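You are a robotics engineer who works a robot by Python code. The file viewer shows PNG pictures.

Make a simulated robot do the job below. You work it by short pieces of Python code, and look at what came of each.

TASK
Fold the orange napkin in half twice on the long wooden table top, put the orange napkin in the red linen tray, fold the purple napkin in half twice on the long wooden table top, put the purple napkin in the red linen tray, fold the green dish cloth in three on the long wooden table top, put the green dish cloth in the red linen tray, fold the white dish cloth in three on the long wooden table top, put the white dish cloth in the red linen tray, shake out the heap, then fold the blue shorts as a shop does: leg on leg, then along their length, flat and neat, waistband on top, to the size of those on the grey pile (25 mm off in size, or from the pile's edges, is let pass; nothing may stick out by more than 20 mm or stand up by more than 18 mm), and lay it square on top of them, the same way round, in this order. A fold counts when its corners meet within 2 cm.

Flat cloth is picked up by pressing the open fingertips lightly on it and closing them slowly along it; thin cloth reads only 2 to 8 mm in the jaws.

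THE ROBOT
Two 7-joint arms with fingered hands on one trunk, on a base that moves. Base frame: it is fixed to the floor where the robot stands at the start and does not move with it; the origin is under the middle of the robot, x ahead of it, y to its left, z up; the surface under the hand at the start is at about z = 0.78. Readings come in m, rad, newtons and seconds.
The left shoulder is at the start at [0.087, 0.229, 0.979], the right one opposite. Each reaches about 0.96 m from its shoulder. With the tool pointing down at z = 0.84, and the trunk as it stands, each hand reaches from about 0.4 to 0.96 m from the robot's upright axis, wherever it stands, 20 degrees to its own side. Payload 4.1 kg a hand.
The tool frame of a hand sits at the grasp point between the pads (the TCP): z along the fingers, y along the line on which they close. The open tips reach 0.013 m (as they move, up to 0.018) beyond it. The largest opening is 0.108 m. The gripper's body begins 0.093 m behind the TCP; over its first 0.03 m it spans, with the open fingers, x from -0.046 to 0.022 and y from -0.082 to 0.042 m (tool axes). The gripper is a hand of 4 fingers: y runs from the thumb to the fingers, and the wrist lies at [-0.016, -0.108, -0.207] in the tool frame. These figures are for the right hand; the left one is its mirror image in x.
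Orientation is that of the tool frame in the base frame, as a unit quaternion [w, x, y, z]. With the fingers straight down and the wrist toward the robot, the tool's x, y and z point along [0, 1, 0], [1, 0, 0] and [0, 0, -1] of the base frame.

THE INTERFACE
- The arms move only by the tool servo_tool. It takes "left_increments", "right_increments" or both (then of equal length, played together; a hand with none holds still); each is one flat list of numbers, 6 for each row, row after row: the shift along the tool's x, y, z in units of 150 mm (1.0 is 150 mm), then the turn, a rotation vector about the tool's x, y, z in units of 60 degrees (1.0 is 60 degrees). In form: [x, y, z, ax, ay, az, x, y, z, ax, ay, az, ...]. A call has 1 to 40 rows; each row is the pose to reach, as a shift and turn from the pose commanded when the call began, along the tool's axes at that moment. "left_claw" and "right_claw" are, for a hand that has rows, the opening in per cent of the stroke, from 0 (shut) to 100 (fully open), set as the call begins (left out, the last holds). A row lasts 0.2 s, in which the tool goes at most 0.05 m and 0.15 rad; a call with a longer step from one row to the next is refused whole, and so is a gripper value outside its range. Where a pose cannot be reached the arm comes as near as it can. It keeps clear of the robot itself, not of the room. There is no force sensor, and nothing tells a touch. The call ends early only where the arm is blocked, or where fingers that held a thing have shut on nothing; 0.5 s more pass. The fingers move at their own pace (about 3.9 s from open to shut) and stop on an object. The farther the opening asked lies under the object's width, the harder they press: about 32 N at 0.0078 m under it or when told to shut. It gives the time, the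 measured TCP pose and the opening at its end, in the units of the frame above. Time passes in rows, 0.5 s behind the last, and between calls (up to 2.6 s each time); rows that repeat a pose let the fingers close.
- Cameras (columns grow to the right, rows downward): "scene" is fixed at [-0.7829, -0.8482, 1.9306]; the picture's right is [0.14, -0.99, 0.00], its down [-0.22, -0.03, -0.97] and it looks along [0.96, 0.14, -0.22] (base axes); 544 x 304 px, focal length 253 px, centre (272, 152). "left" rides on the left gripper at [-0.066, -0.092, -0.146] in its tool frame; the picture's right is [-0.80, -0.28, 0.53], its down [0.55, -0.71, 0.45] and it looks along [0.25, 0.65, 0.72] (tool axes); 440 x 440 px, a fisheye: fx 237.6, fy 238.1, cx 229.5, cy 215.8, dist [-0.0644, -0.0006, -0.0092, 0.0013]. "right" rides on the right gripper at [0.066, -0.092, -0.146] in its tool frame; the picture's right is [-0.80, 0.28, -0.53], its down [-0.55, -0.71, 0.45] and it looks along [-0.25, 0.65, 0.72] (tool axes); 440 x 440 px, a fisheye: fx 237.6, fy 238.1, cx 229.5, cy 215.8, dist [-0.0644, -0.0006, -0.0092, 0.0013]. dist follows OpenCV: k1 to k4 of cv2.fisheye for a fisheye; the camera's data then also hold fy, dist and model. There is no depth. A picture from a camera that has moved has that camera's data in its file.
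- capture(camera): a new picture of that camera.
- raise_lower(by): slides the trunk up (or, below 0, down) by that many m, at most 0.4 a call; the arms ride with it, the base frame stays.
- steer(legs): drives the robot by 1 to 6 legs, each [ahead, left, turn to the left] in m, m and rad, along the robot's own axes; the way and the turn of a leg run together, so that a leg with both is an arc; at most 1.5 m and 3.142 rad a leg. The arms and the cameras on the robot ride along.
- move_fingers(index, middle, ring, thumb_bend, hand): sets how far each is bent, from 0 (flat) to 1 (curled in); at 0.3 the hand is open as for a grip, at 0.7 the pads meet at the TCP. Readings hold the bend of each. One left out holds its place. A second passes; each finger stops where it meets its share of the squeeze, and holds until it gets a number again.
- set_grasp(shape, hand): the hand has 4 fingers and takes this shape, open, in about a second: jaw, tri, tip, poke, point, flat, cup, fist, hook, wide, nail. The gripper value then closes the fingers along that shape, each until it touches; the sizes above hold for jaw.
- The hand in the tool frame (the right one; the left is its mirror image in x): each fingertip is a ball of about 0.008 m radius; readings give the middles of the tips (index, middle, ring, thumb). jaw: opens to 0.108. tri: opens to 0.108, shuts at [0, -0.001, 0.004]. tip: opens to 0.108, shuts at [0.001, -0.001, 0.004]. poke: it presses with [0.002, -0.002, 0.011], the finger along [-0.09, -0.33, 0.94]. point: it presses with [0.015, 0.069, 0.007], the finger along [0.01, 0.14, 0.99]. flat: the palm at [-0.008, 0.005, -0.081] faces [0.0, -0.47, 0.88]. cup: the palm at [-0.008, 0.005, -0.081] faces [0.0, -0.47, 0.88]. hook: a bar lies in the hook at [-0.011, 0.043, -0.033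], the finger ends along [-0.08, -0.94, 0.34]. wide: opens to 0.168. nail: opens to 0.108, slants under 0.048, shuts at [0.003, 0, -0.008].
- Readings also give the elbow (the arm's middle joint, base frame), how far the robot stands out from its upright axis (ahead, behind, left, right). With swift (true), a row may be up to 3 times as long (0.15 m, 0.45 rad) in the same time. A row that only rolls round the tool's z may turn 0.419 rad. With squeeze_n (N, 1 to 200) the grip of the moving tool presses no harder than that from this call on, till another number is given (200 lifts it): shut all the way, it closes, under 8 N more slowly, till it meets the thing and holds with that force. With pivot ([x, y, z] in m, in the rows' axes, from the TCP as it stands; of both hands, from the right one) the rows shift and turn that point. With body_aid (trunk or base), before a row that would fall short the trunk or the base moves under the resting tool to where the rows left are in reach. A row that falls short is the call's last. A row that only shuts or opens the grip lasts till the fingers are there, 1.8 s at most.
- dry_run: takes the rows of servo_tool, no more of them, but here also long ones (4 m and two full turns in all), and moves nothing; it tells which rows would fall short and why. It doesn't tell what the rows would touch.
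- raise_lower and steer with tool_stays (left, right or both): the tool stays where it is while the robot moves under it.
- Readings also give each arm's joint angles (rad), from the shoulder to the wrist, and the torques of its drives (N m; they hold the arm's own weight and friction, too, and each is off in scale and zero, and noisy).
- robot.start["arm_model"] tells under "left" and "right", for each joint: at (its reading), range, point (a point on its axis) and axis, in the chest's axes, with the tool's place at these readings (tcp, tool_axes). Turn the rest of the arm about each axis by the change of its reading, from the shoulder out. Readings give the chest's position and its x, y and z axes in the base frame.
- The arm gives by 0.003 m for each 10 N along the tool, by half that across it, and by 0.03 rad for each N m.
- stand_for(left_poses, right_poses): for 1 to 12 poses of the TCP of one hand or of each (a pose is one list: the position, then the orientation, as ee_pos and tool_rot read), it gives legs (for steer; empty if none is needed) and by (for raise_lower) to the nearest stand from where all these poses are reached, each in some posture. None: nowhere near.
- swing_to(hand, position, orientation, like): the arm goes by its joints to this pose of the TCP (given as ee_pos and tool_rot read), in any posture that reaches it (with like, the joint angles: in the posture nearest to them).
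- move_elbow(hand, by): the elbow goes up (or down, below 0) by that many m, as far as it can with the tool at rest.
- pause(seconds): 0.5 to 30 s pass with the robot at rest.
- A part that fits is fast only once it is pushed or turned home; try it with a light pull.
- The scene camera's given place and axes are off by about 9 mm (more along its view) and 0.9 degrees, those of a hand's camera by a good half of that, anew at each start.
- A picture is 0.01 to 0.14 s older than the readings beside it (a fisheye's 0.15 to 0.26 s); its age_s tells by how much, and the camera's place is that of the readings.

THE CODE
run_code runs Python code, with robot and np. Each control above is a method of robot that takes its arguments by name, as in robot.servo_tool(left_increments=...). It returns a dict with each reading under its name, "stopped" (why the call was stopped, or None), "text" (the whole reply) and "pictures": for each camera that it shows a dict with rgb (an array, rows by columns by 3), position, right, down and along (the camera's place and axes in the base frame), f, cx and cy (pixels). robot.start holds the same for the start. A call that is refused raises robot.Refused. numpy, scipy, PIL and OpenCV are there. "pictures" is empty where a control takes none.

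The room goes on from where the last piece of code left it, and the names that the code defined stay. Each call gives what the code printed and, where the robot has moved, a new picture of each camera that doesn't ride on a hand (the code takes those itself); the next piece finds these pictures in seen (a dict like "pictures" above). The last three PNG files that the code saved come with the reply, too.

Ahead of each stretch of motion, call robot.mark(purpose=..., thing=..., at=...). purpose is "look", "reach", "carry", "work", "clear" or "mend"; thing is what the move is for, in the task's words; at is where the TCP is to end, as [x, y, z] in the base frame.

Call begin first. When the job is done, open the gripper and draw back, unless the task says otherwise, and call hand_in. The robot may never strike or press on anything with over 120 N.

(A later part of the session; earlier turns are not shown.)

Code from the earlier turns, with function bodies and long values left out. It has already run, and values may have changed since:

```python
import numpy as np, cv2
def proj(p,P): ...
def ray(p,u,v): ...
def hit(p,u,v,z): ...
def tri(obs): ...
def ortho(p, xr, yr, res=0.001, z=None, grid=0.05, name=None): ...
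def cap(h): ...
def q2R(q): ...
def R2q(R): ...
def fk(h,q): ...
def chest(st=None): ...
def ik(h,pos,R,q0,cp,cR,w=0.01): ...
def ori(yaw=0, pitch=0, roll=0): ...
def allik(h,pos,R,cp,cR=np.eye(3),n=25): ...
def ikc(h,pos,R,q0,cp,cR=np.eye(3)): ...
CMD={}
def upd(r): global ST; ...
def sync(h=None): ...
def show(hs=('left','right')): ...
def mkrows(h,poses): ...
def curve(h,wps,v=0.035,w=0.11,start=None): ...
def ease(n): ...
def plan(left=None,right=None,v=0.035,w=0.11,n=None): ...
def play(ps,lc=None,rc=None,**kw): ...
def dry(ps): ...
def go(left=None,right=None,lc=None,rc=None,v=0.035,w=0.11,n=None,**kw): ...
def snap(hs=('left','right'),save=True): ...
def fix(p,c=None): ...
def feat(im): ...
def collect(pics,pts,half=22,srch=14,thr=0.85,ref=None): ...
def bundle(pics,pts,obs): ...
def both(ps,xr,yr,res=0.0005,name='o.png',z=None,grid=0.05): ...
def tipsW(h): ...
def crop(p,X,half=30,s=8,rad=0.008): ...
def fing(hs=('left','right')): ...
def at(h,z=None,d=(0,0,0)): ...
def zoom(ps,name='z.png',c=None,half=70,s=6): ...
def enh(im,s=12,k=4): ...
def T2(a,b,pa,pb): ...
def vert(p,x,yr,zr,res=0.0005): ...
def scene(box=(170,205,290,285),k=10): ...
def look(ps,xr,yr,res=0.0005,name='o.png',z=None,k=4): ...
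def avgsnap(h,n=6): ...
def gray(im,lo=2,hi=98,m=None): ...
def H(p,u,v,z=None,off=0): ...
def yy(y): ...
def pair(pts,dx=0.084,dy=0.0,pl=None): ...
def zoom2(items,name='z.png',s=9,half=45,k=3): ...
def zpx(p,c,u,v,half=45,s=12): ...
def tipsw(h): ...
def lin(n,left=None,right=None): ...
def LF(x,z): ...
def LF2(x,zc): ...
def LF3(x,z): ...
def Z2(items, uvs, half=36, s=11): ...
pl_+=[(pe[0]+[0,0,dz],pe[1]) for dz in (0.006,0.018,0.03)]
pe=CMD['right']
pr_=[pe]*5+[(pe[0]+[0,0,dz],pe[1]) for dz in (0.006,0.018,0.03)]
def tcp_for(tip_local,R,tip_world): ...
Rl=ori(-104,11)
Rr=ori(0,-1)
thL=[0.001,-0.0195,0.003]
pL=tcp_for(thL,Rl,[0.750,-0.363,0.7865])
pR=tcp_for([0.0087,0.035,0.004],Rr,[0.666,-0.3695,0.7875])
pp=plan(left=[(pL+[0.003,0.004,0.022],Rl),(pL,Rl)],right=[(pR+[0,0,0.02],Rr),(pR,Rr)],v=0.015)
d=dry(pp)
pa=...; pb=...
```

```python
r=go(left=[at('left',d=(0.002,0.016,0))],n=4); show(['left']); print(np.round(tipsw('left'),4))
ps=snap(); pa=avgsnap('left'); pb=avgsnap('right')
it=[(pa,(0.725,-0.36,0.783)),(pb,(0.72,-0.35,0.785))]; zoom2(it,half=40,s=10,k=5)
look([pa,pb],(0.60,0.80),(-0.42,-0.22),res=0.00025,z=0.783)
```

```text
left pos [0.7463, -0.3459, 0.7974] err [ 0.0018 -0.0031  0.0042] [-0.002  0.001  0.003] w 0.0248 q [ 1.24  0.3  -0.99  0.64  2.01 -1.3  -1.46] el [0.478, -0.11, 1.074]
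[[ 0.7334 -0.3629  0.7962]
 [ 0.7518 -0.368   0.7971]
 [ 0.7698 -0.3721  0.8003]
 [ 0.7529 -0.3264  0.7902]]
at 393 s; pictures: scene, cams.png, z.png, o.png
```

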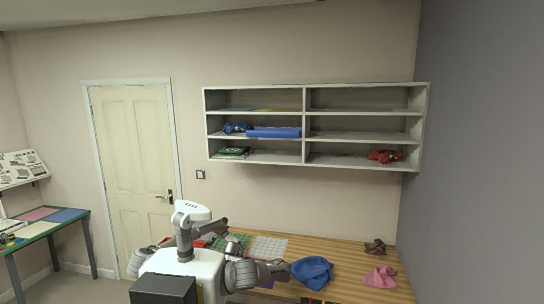

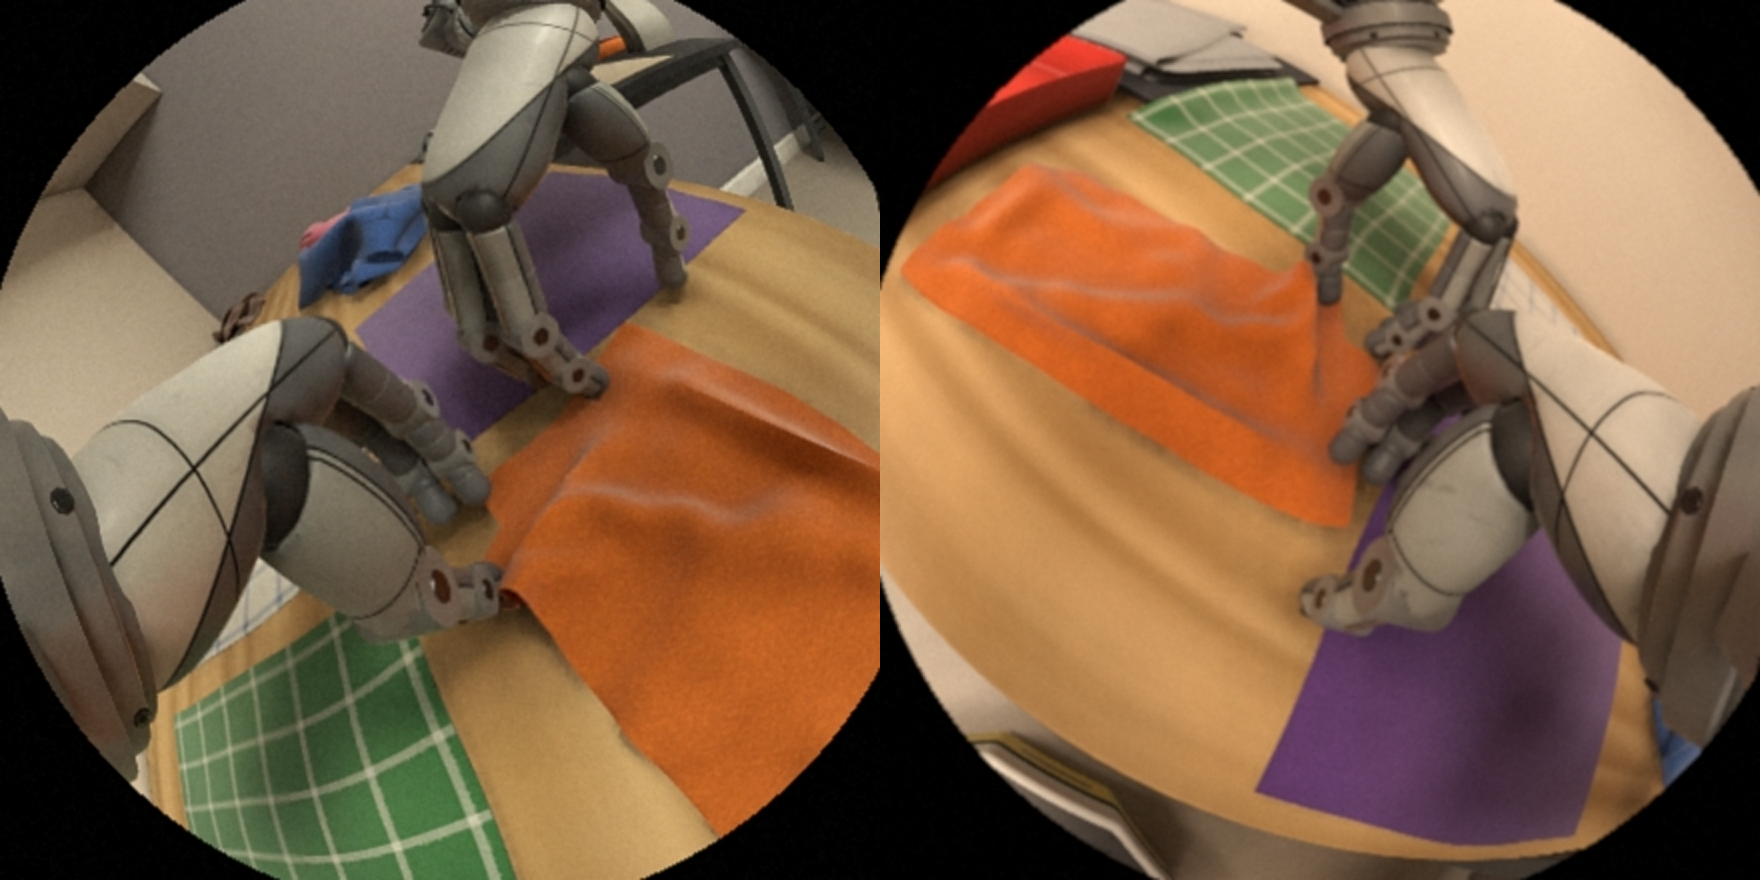

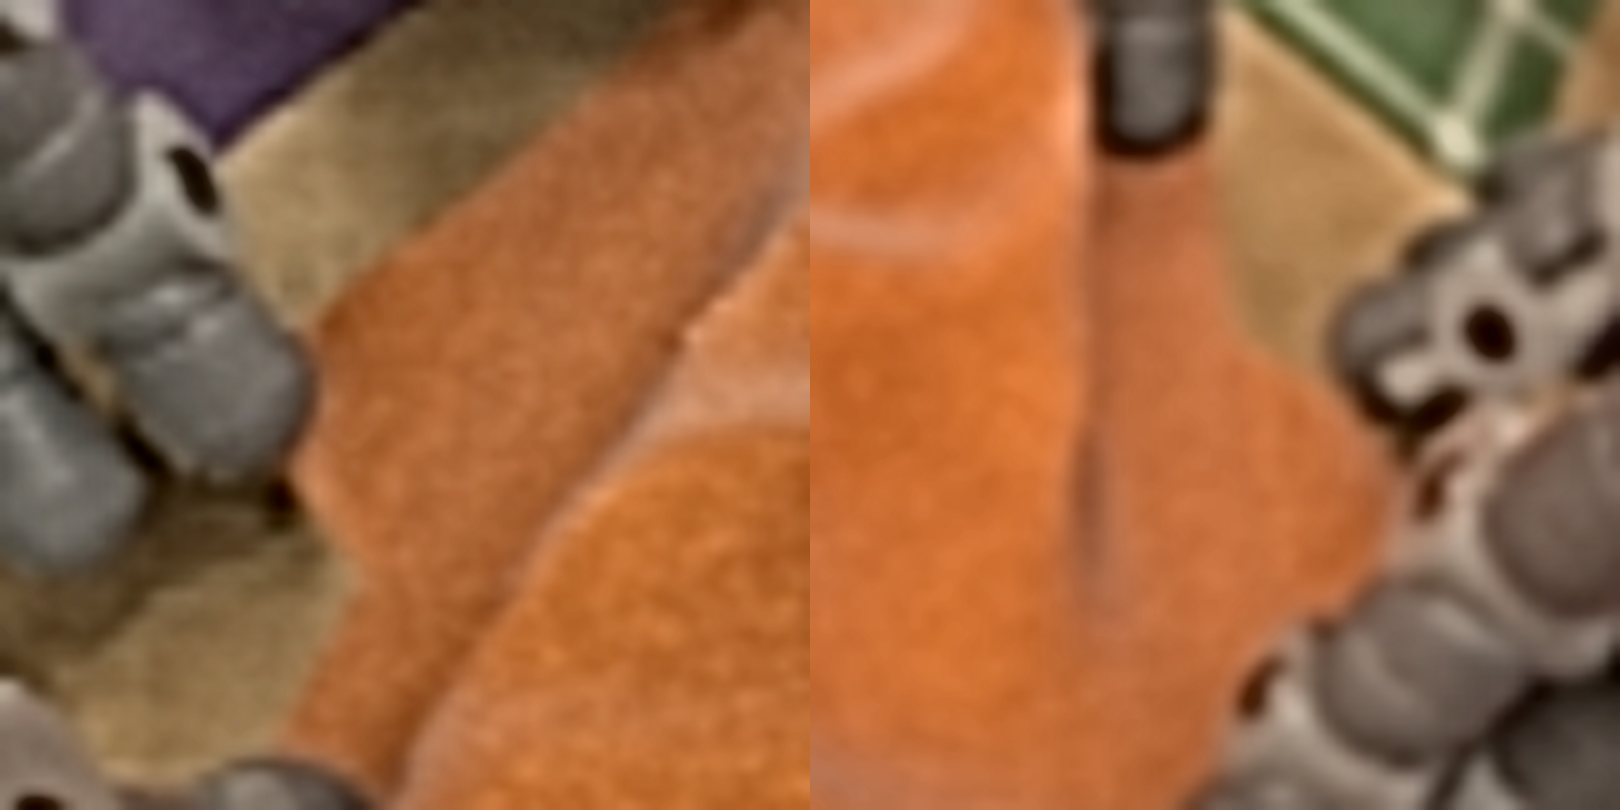

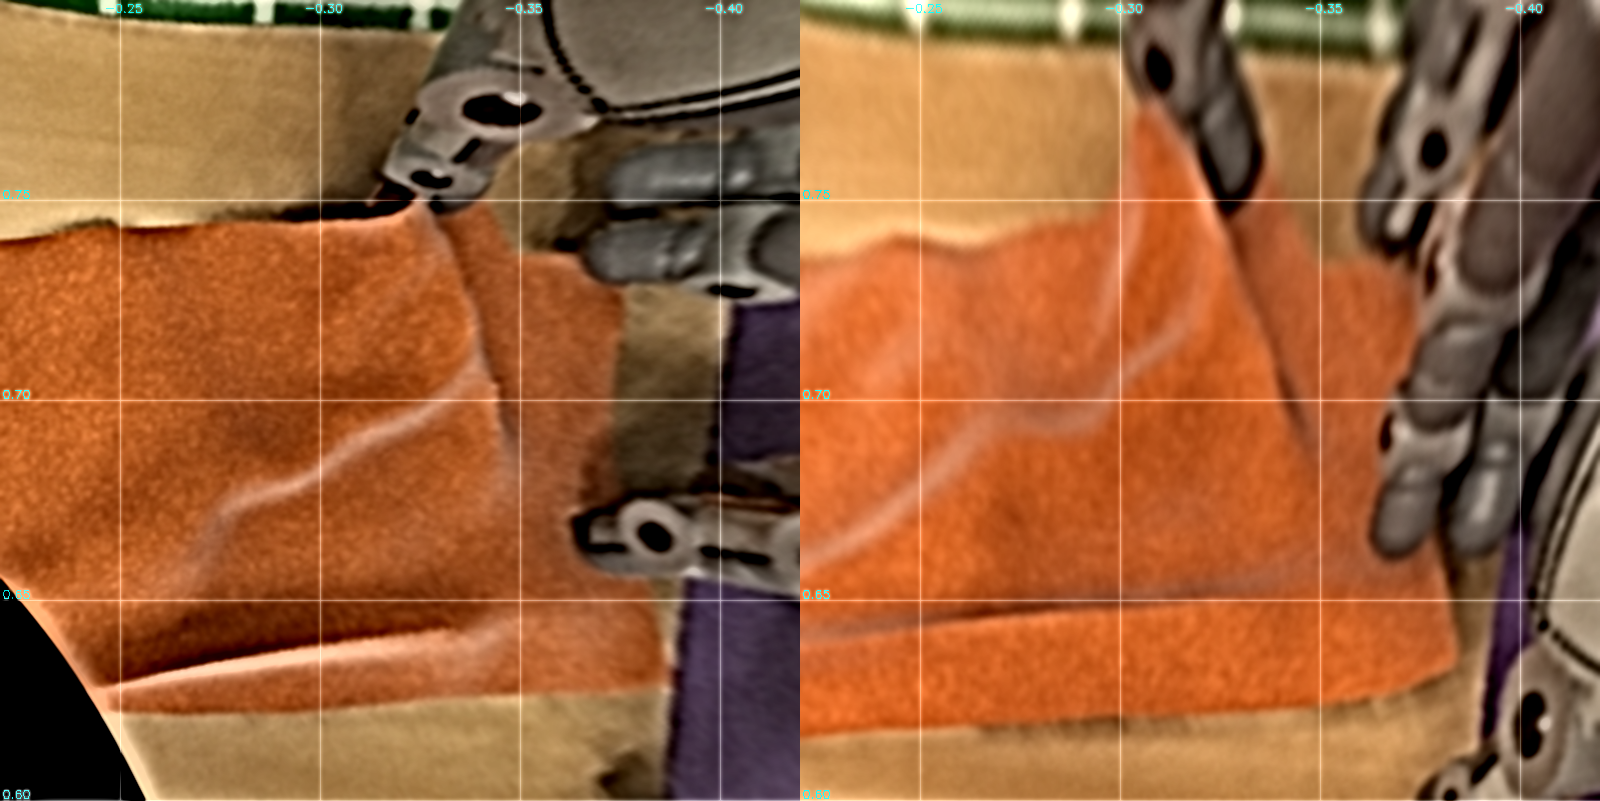

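```python
import time, inspect
show(); fing()
ps=snap(['left','right'])
```

```text
left pos [0.7463, -0.3459, 0.7974] err [ 0.0018 -0.0031  0.0042] [-0.002  0.001  0.003] w 0.0248 q [ 1.24  0.3  -0.99  0.64  2.01 -1.3  -1.46] el [0.478, -0.11, 1.074]
right pos [0.6299, -0.3766, 0.7947] err [-0.0012  0.0016  0.0026] [-0.01  -0.002 -0.023] w 0.0537 q [ 0.89  0.51 -1.22  1.9   0.36 -1.56  1.47] el [0.408, -0.706, 0.972]
left w 0.0248 bend [0.61, 0.61, 0.61, 0.6] tips [[-0.0084, 0.019, 0.005], [0.0106, 0.0197, 0.0042], [0.0291, 0.02, 0.001], [0.0017, -0.0215, 0.0031]] tq [21.48, 7.76, 1.87, 1.45, -1.46, -0.33, 0.06]
right w 0.0537 bend [0.5, 0.5, 0.5, 0.5] tips [[0.0082, 0.0341, 0.0044], [-0.0099, 0.0347, 0.0041], [-0.0285, 0.0355, 0.0006], [-0.0029, -0.0355, 0.004]] tq [22.42, 1.89, 8.46, 9.02, -1.86, 0.07, -0.11]
at 393 s; pictures: cams.png
```

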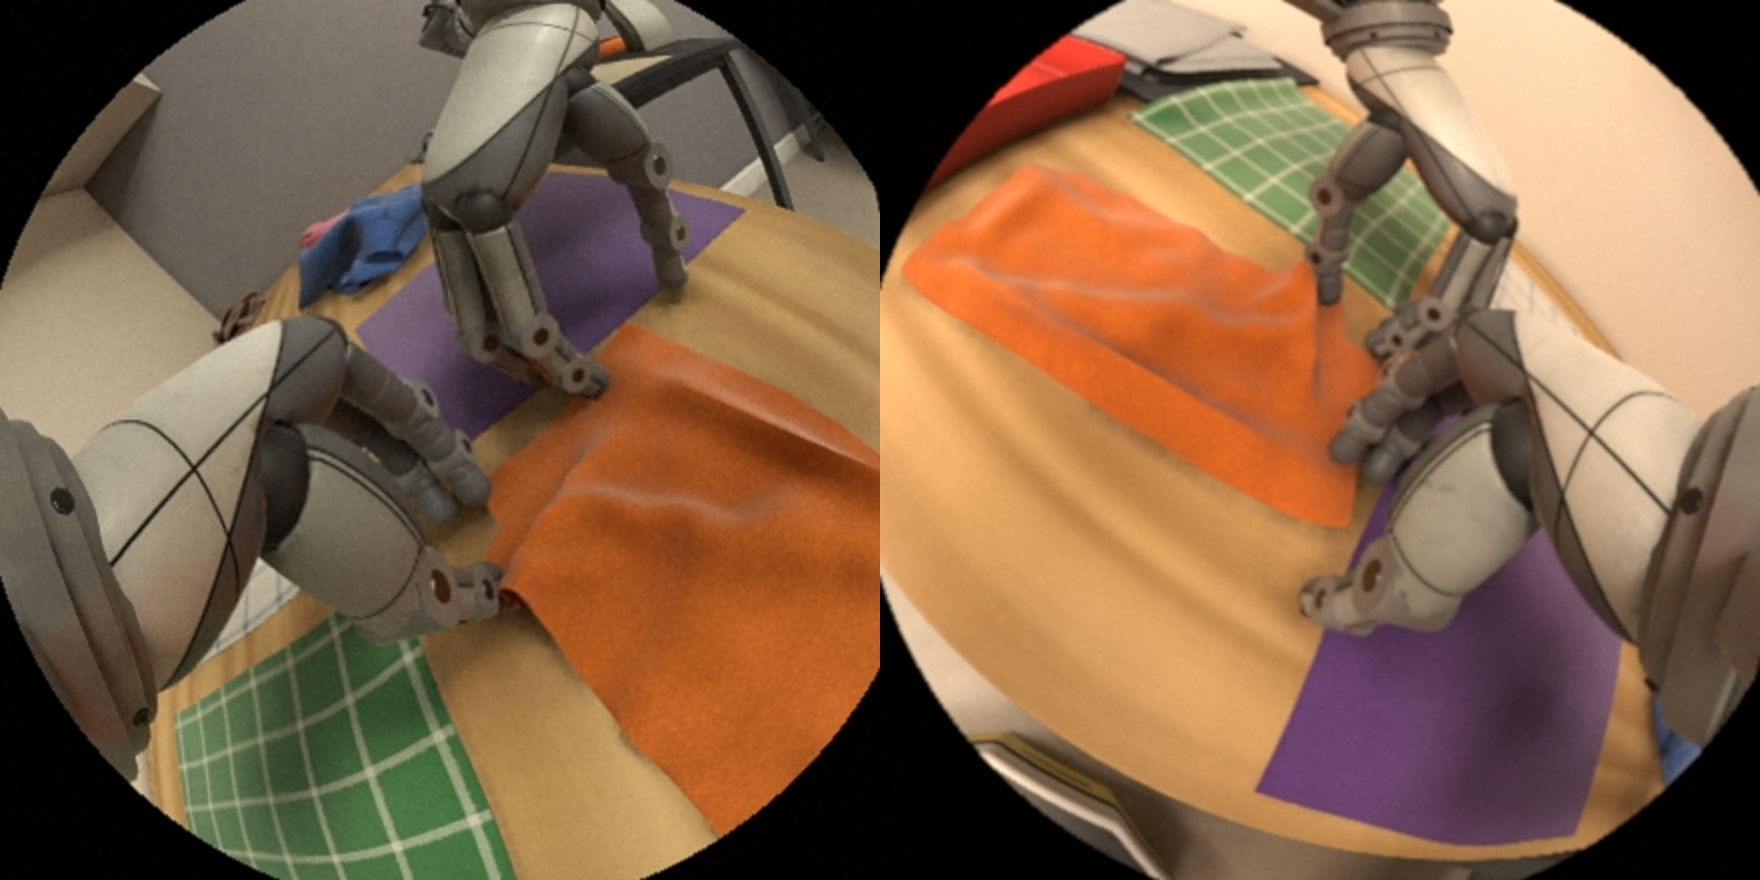

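```python
L_=avgsnap('left'); R_=avgsnap('right')
zoom2([(L_,[0.715,-0.355,0.783]),(R_,[0.715,-0.355,0.783])],half=55,s=8,k=3)
look([L_,R_],(0.58,0.80),(-0.42,-0.10),res=0.0004,z=0.783)
print(tipsw('left')); print(tipsw('right'))
```

```text
[[ 0.7334 -0.3629  0.7962]
 [ 0.7518 -0.368   0.7971]
 [ 0.7698 -0.3721  0.8003]
 [ 0.7529 -0.3264  0.7902]]
[[ 0.6641 -0.3692  0.7897]
 [ 0.6643 -0.3873  0.7902]
 [ 0.6647 -0.4059  0.7938]
 [ 0.5943 -0.3787  0.7913]]
at 393 s; pictures: z.png, o.png
```

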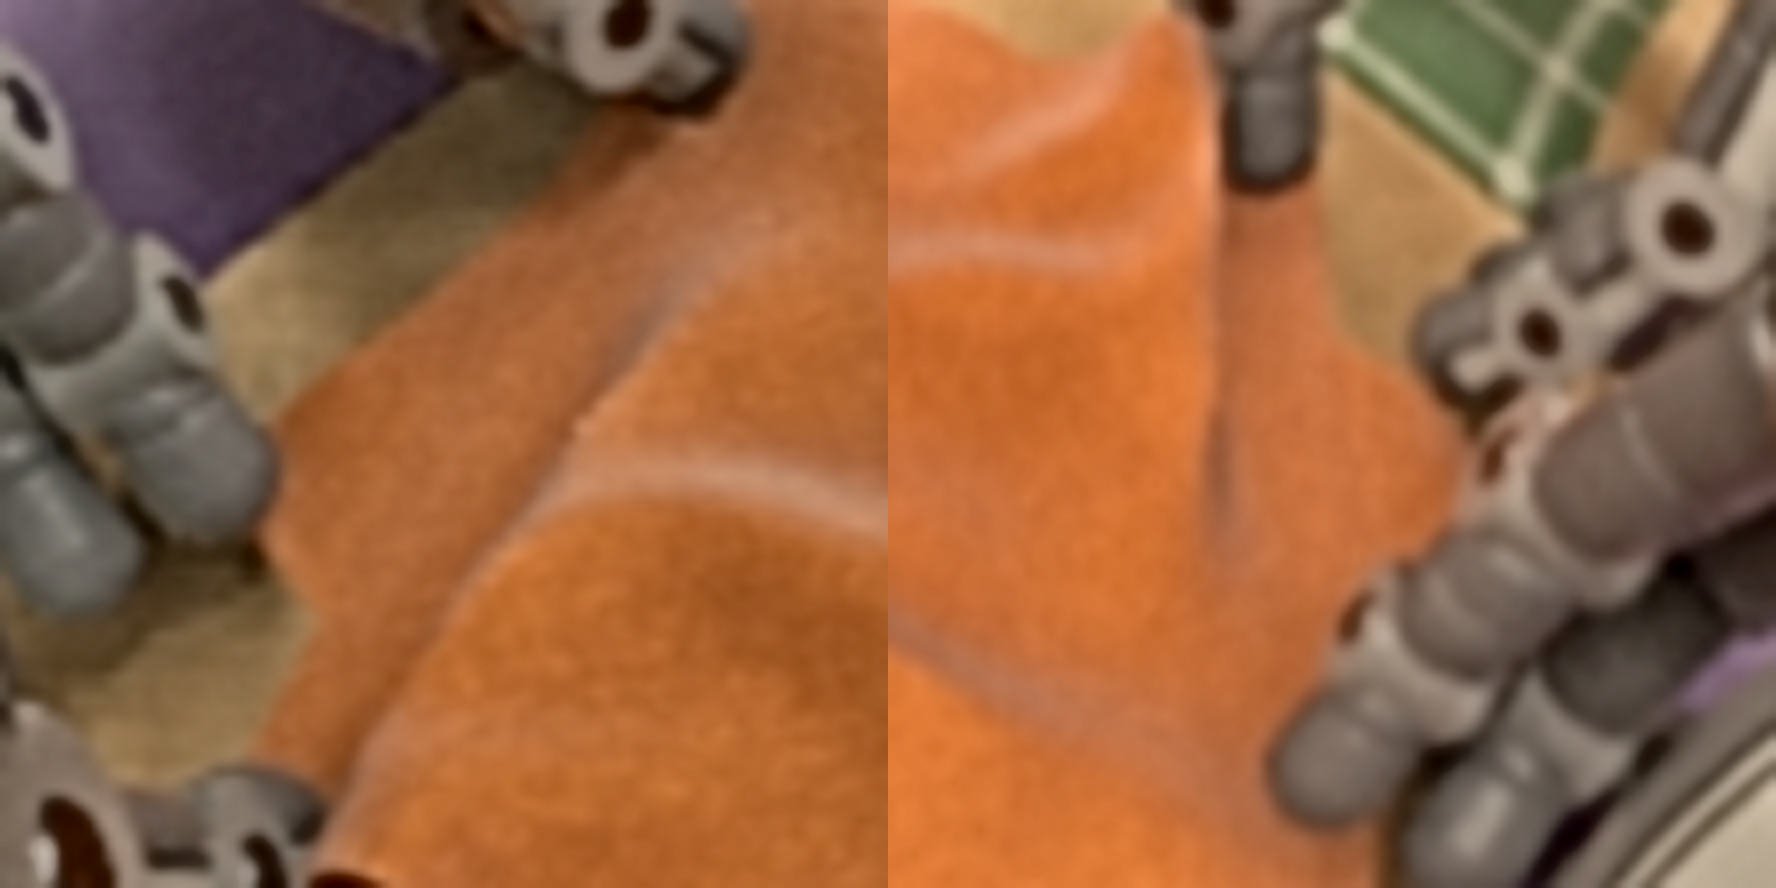

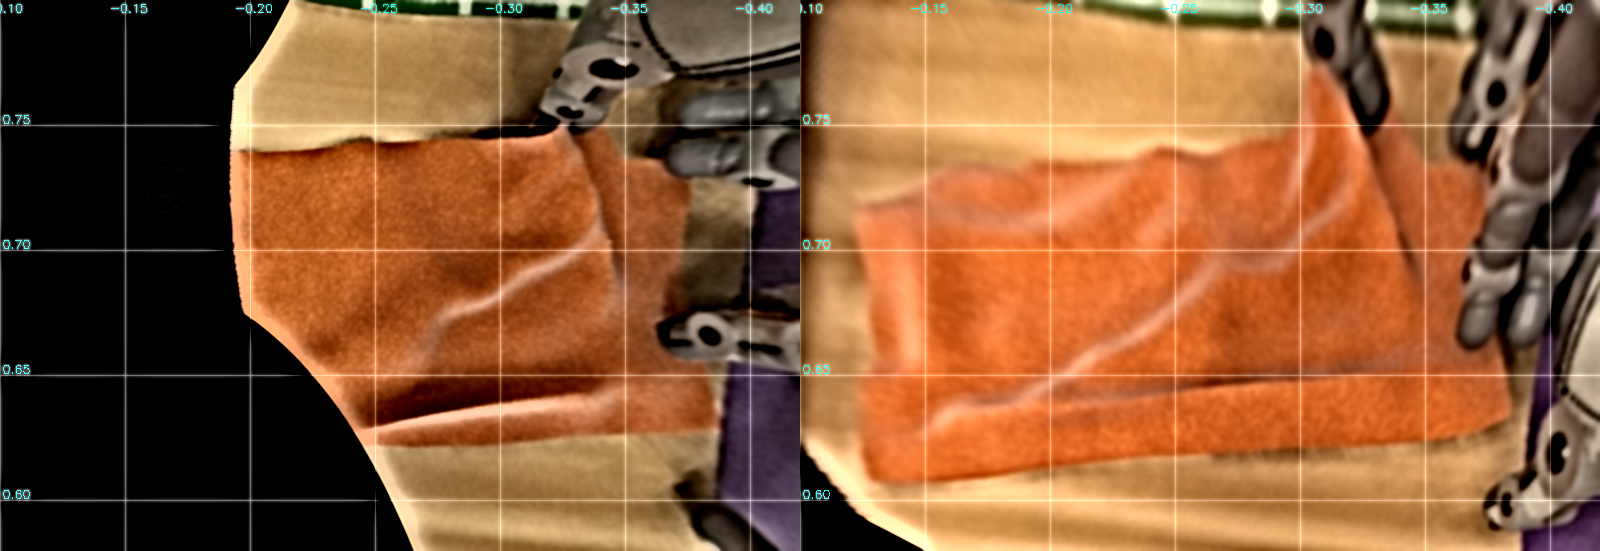

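```python
idxL=[-0.0084,0.019,0.005]
R1=ori(-104,11); R2=ori(-104,1); R3=ori(-104,-9,0)
p1=tcp_for(idxL,R1,[0.7245,-0.3645,0.7935]); p2=tcp_for(idxL,R2,[0.7245,-0.3655,0.7875]); p3=tcp_for(idxL,R3,[0.7245,-0.3655,0.7855])
print(CMD['left'][0],p1,p2,p3)
ps=plan(left=[(p1,R1),(p2,R2),(p3,R3)],v=0.01,w=0.08)
d=dry(ps)
robot.mark(purpose='mend',thing='orange napkin',at=[float(x) for x in p3])
play(ps); show(); fing(); print(tipsw('left'))
L_,R_=snap()
zoom2([(L_,[0.715,-0.355,0.783]),(R_,[0.715,-0.355,0.783])],half=55,s=8,k=3)
```

```text
[ 0.7445 -0.3428  0.7932] [ 0.7374 -0.3475  0.7948] [ 0.7373 -0.349   0.7922] [ 0.737  -0.3501  0.7934]
every row is in reach
left fingertips at the last pose, as now bent (base frame): [[0.725, -0.365, 0.786], [0.742, -0.371, 0.786], [0.76, -0.376, 0.789], [0.743, -0.33, 0.794]]
left pos [0.7378, -0.3517, 0.7955] err [ 0.0008 -0.0016  0.0021] [-0.005  0.01  -0.   ] w 0.0228 q [ 1.3   0.33 -1.21  0.92  1.79 -1.21 -1.1 ] el [0.483, -0.107, 1.093]
right pos [0.6301, -0.3762, 0.7948] err [-0.001   0.002   0.0027] [-0.01  -0.002 -0.023] w 0.0537 q [ 0.89  0.51 -1.22  1.9   0.36 -1.56  1.48] el [0.408, -0.706, 0.972]
left w 0.0228 bend [0.62, 0.61, 0.61, 0.62] tips [[-0.0091, 0.0181, 0.0044], [0.0106, 0.0197, 0.0042], [0.0291, 0.02, 0.001], [0.0008, -0.0213, 0.0034]] tq [24.84, 6.77, 5.7, 2.23, -0.49, 0.02, 0.1]
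right w 0.0537 bend [0.5, 0.5, 0.5, 0.5] tips [[0.0099, 0.0336, 0.0053], [-0.0099, 0.0347, 0.0041], [-0.0285, 0.0355, 0.0006], [-0.0029, -0.0355, 0.004]] tq [21.89, 2.92, 9.11, 8.39, -1.65, -0.05, -0.07]
[[ 0.7247 -0.3662  0.7885]
 [ 0.7435 -0.3725  0.7883]
 [ 0.7612 -0.3778  0.7913]
 [ 0.7438 -0.331   0.7953]]
at 395 s; pictures: scene, cams.png, z.png
```

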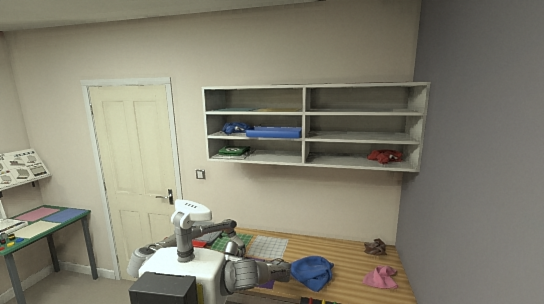

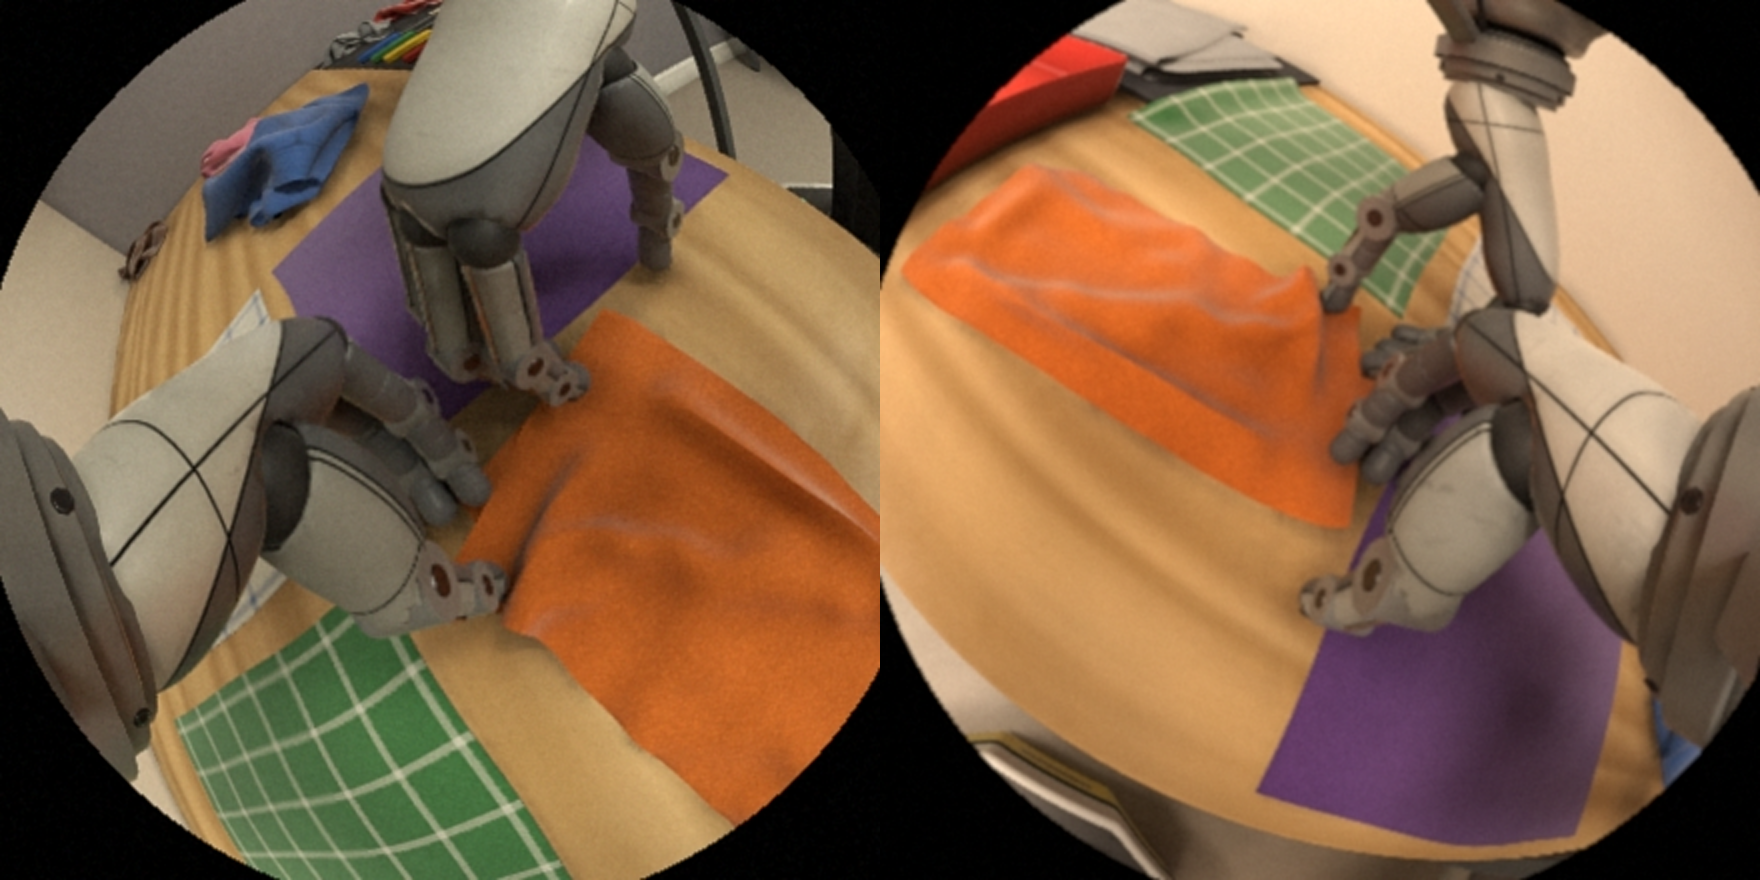

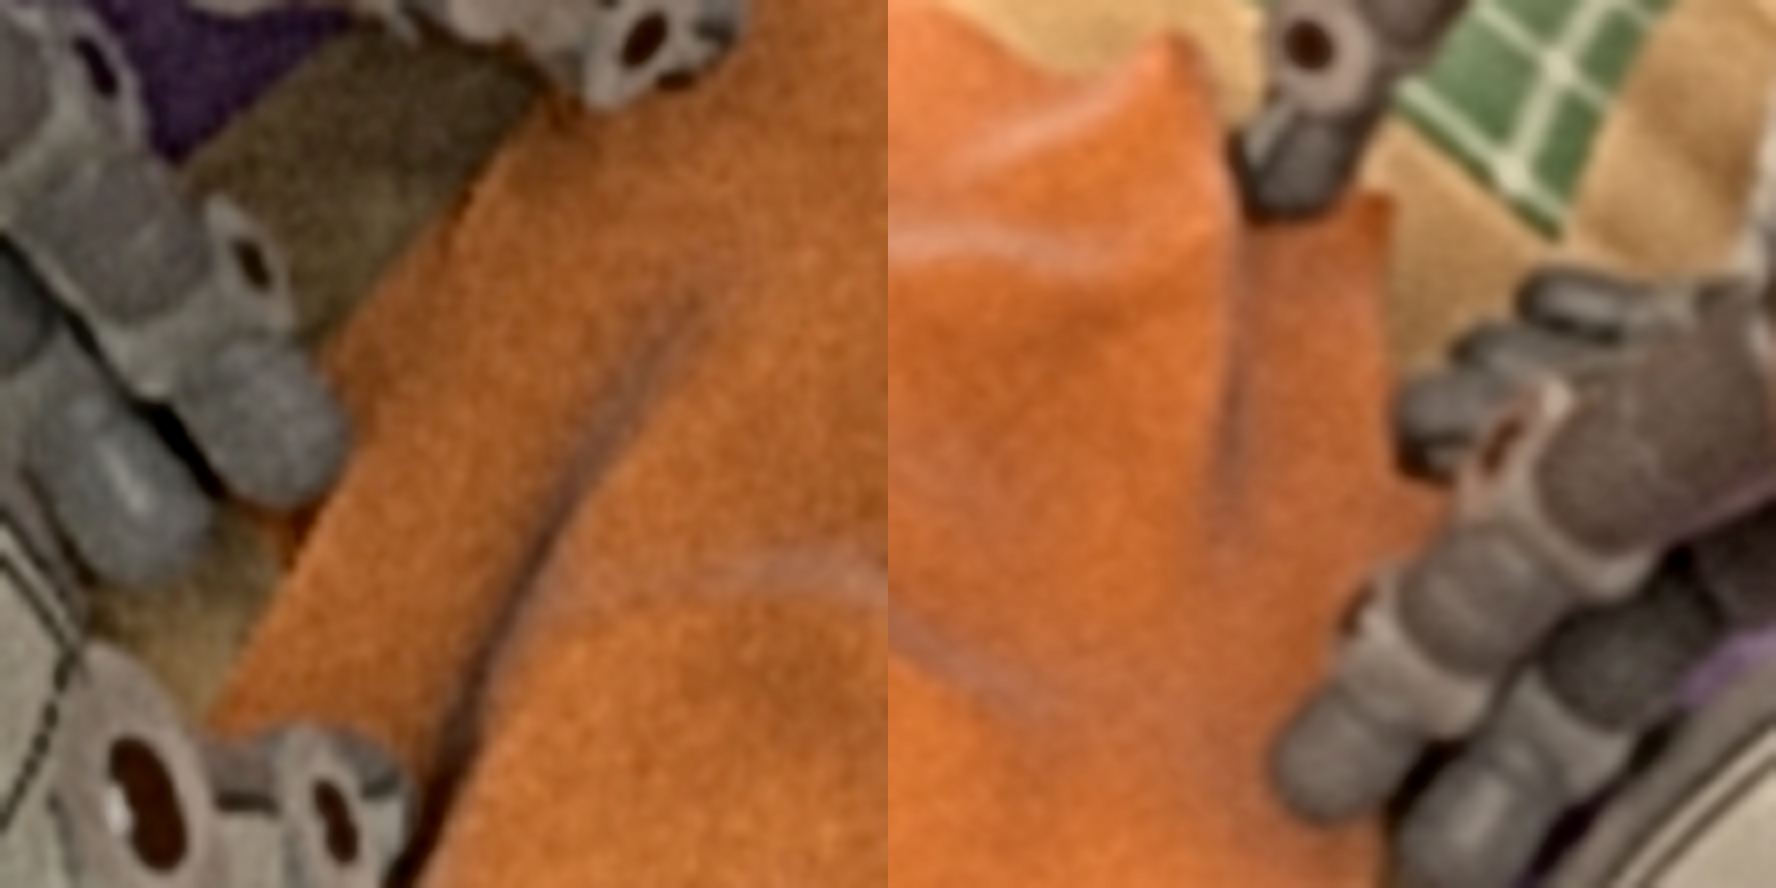

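```python
for rl in (4,-4):
    Rr=ori(-104,-11,rl); print(rl, Rr.apply([0.0106,0.0197,0.0042])[2]-Rr.apply(idxL)[2])
rl=4 if (ori(-104,-11,4).apply([0.0106,0.0197,0.0042])[2]-ori(-104,-11,4).apply(idxL)[2])>(ori(-104,-11,-4).apply([0.0106,0.0197,0.0042])[2]-ori(-104,-11,-4).apply(idxL)[2]) else -4
R4=ori(-104,-11,rl); p4=tcp_for(idxL,R4,[0.7245,-0.3655,0.7850])
robot.mark(purpose='mend',thing='orange napkin',at=[0.603,-0.379,0.7935])
a=lin(2,left=(p4,R4),right=at('right',z=0.7933))
pr=a['right'][-1][0]
a['left']+= [(p4,R4)]*6
a['right']+= [(pr+np.array([-0.028,-0.0005,0])*(i+1)/6,CMD['right'][1]) for i in range(6)]
play(a); show(); fing(); print(tipsw('left')); print(tipsw('right'))
L_,R_=snap()
zoom2([(L_,[0.69,-0.355,0.783]),(R_,[0.69,-0.355,0.783])],half=73,s=6,k=3)
```

```text
4 0.001950844660533622
-4 -0.0006511996717164705
left pos [0.7371, -0.3513, 0.7976] err [ 0.0006 -0.0009  0.0035] [-0.009  0.009  0.002] w 0.0218 q [ 1.3   0.39 -1.28  1.06  1.75 -1.11 -1.04] el [0.483, -0.085, 1.099]
right pos [0.6018, -0.3751, 0.7949] err [-0.0013  0.0036  0.0016] [-0.012 -0.    -0.023] w 0.0537 q [ 0.85  0.52 -1.23  1.98  0.33 -1.62  1.5 ] el [0.399, -0.71, 0.962]
left w 0.0218 bend [0.61, 0.61, 0.61, 0.62] tips [[-0.009, 0.0189, 0.0041], [0.0106, 0.0197, 0.0042], [0.0291, 0.02, 0.001], [0.0008, -0.0213, 0.0034]] tq [23.04, 4.76, 5.42, 1.55, -0.35, 0.12, -0.01]
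right w 0.0537 bend [0.5, 0.5, 0.5, 0.5] tips [[0.0099, 0.0336, 0.0053], [-0.0099, 0.0347, 0.0041], [-0.0285, 0.0355, 0.0006], [-0.0029, -0.0355, 0.004]] tq [21.91, 1.09, 9.8, 9.52, -1.79, 0.12, -0.11]
[[ 0.7243 -0.3664  0.7896]
 [ 0.7431 -0.3721  0.7906]
 [ 0.7606 -0.3776  0.7948]
 [ 0.7433 -0.3306  0.7982]]
[[ 0.6355 -0.366   0.7889]
 [ 0.6362 -0.3858  0.7903]
 [ 0.6366 -0.4044  0.794 ]
 [ 0.5662 -0.3772  0.7915]]
at 398 s; pictures: scene, cams.png, z.png
```

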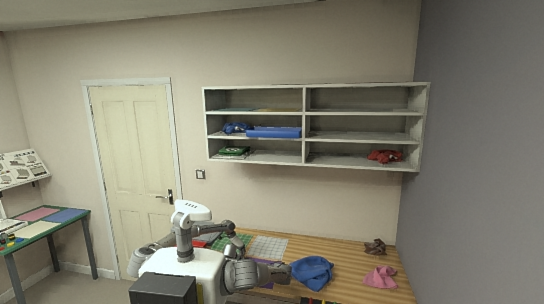

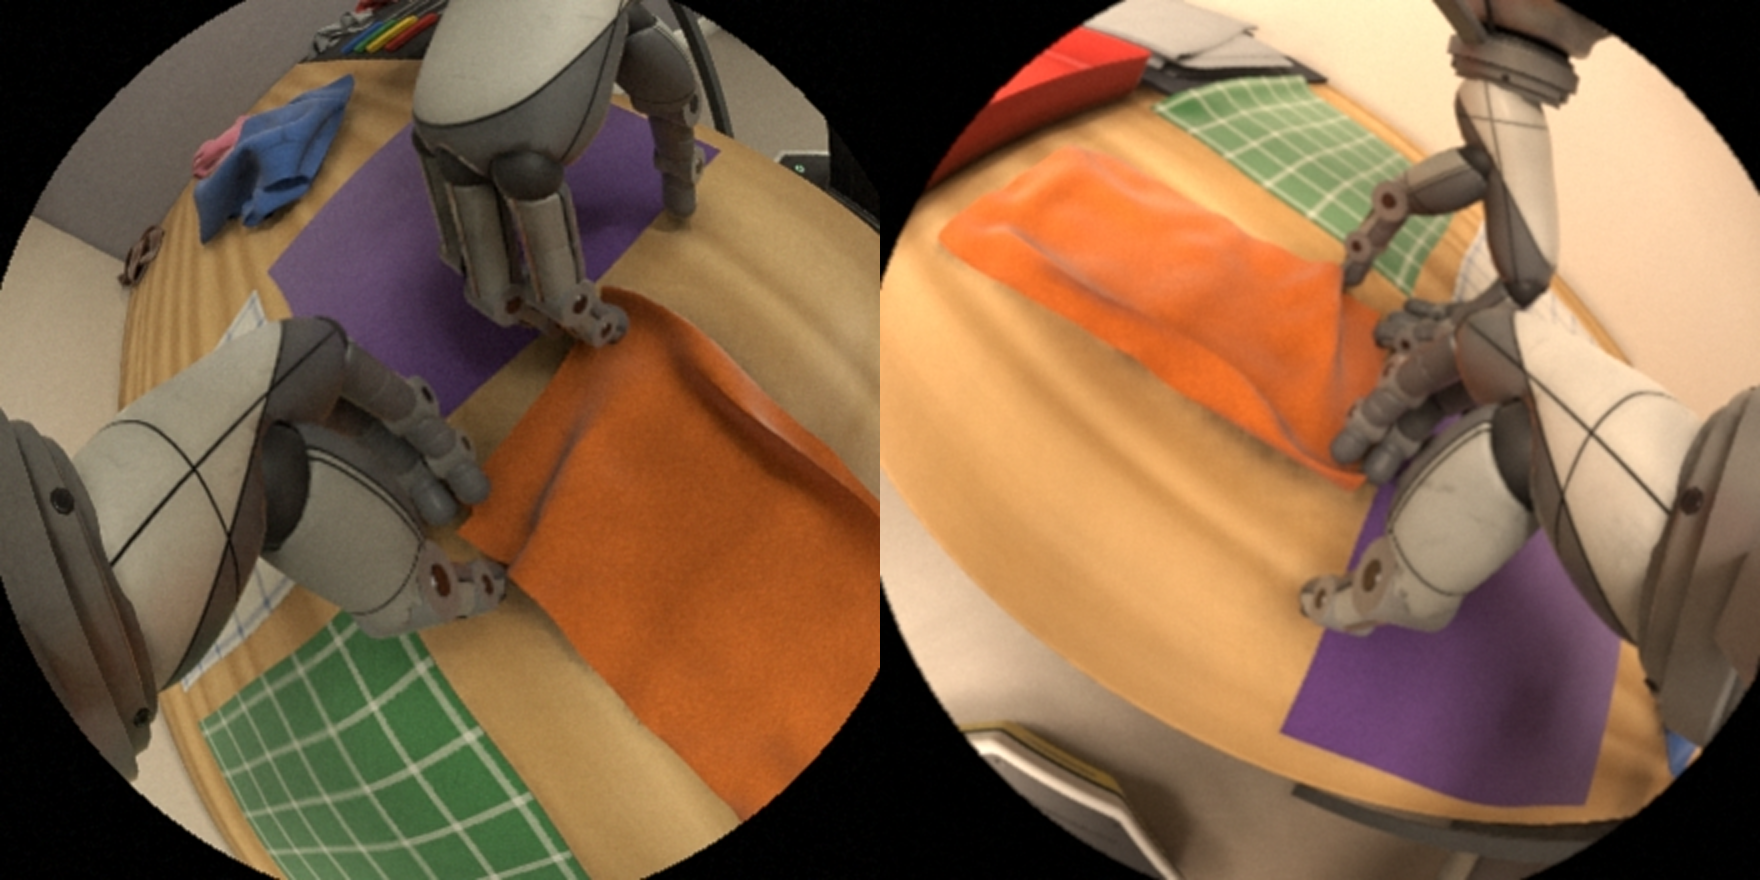

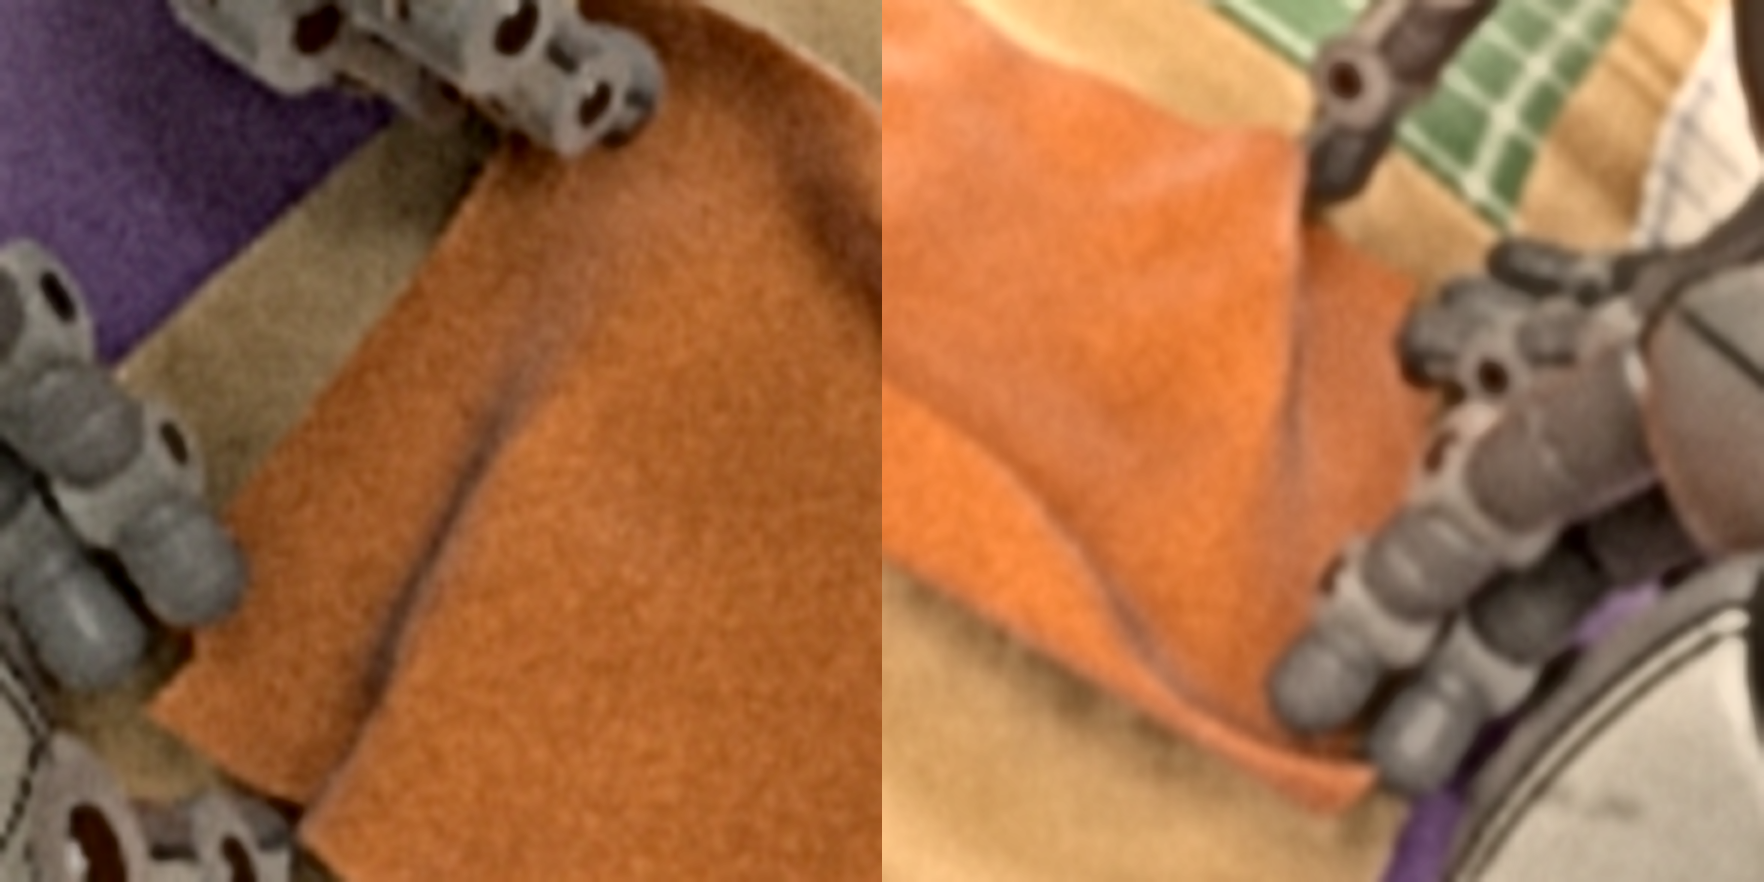

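```python
L_=avgsnap('left'); R_=avgsnap('right')
look([L_,R_],(0.58,0.80),(-0.42,-0.10),res=0.0004,z=0.783)
zoom2([(L_,[0.73,-0.355,0.783]),(R_,[0.73,-0.355,0.783])],half=36,s=11,k=3)
```

```text
at 398 s; pictures: o.png, z.png
```

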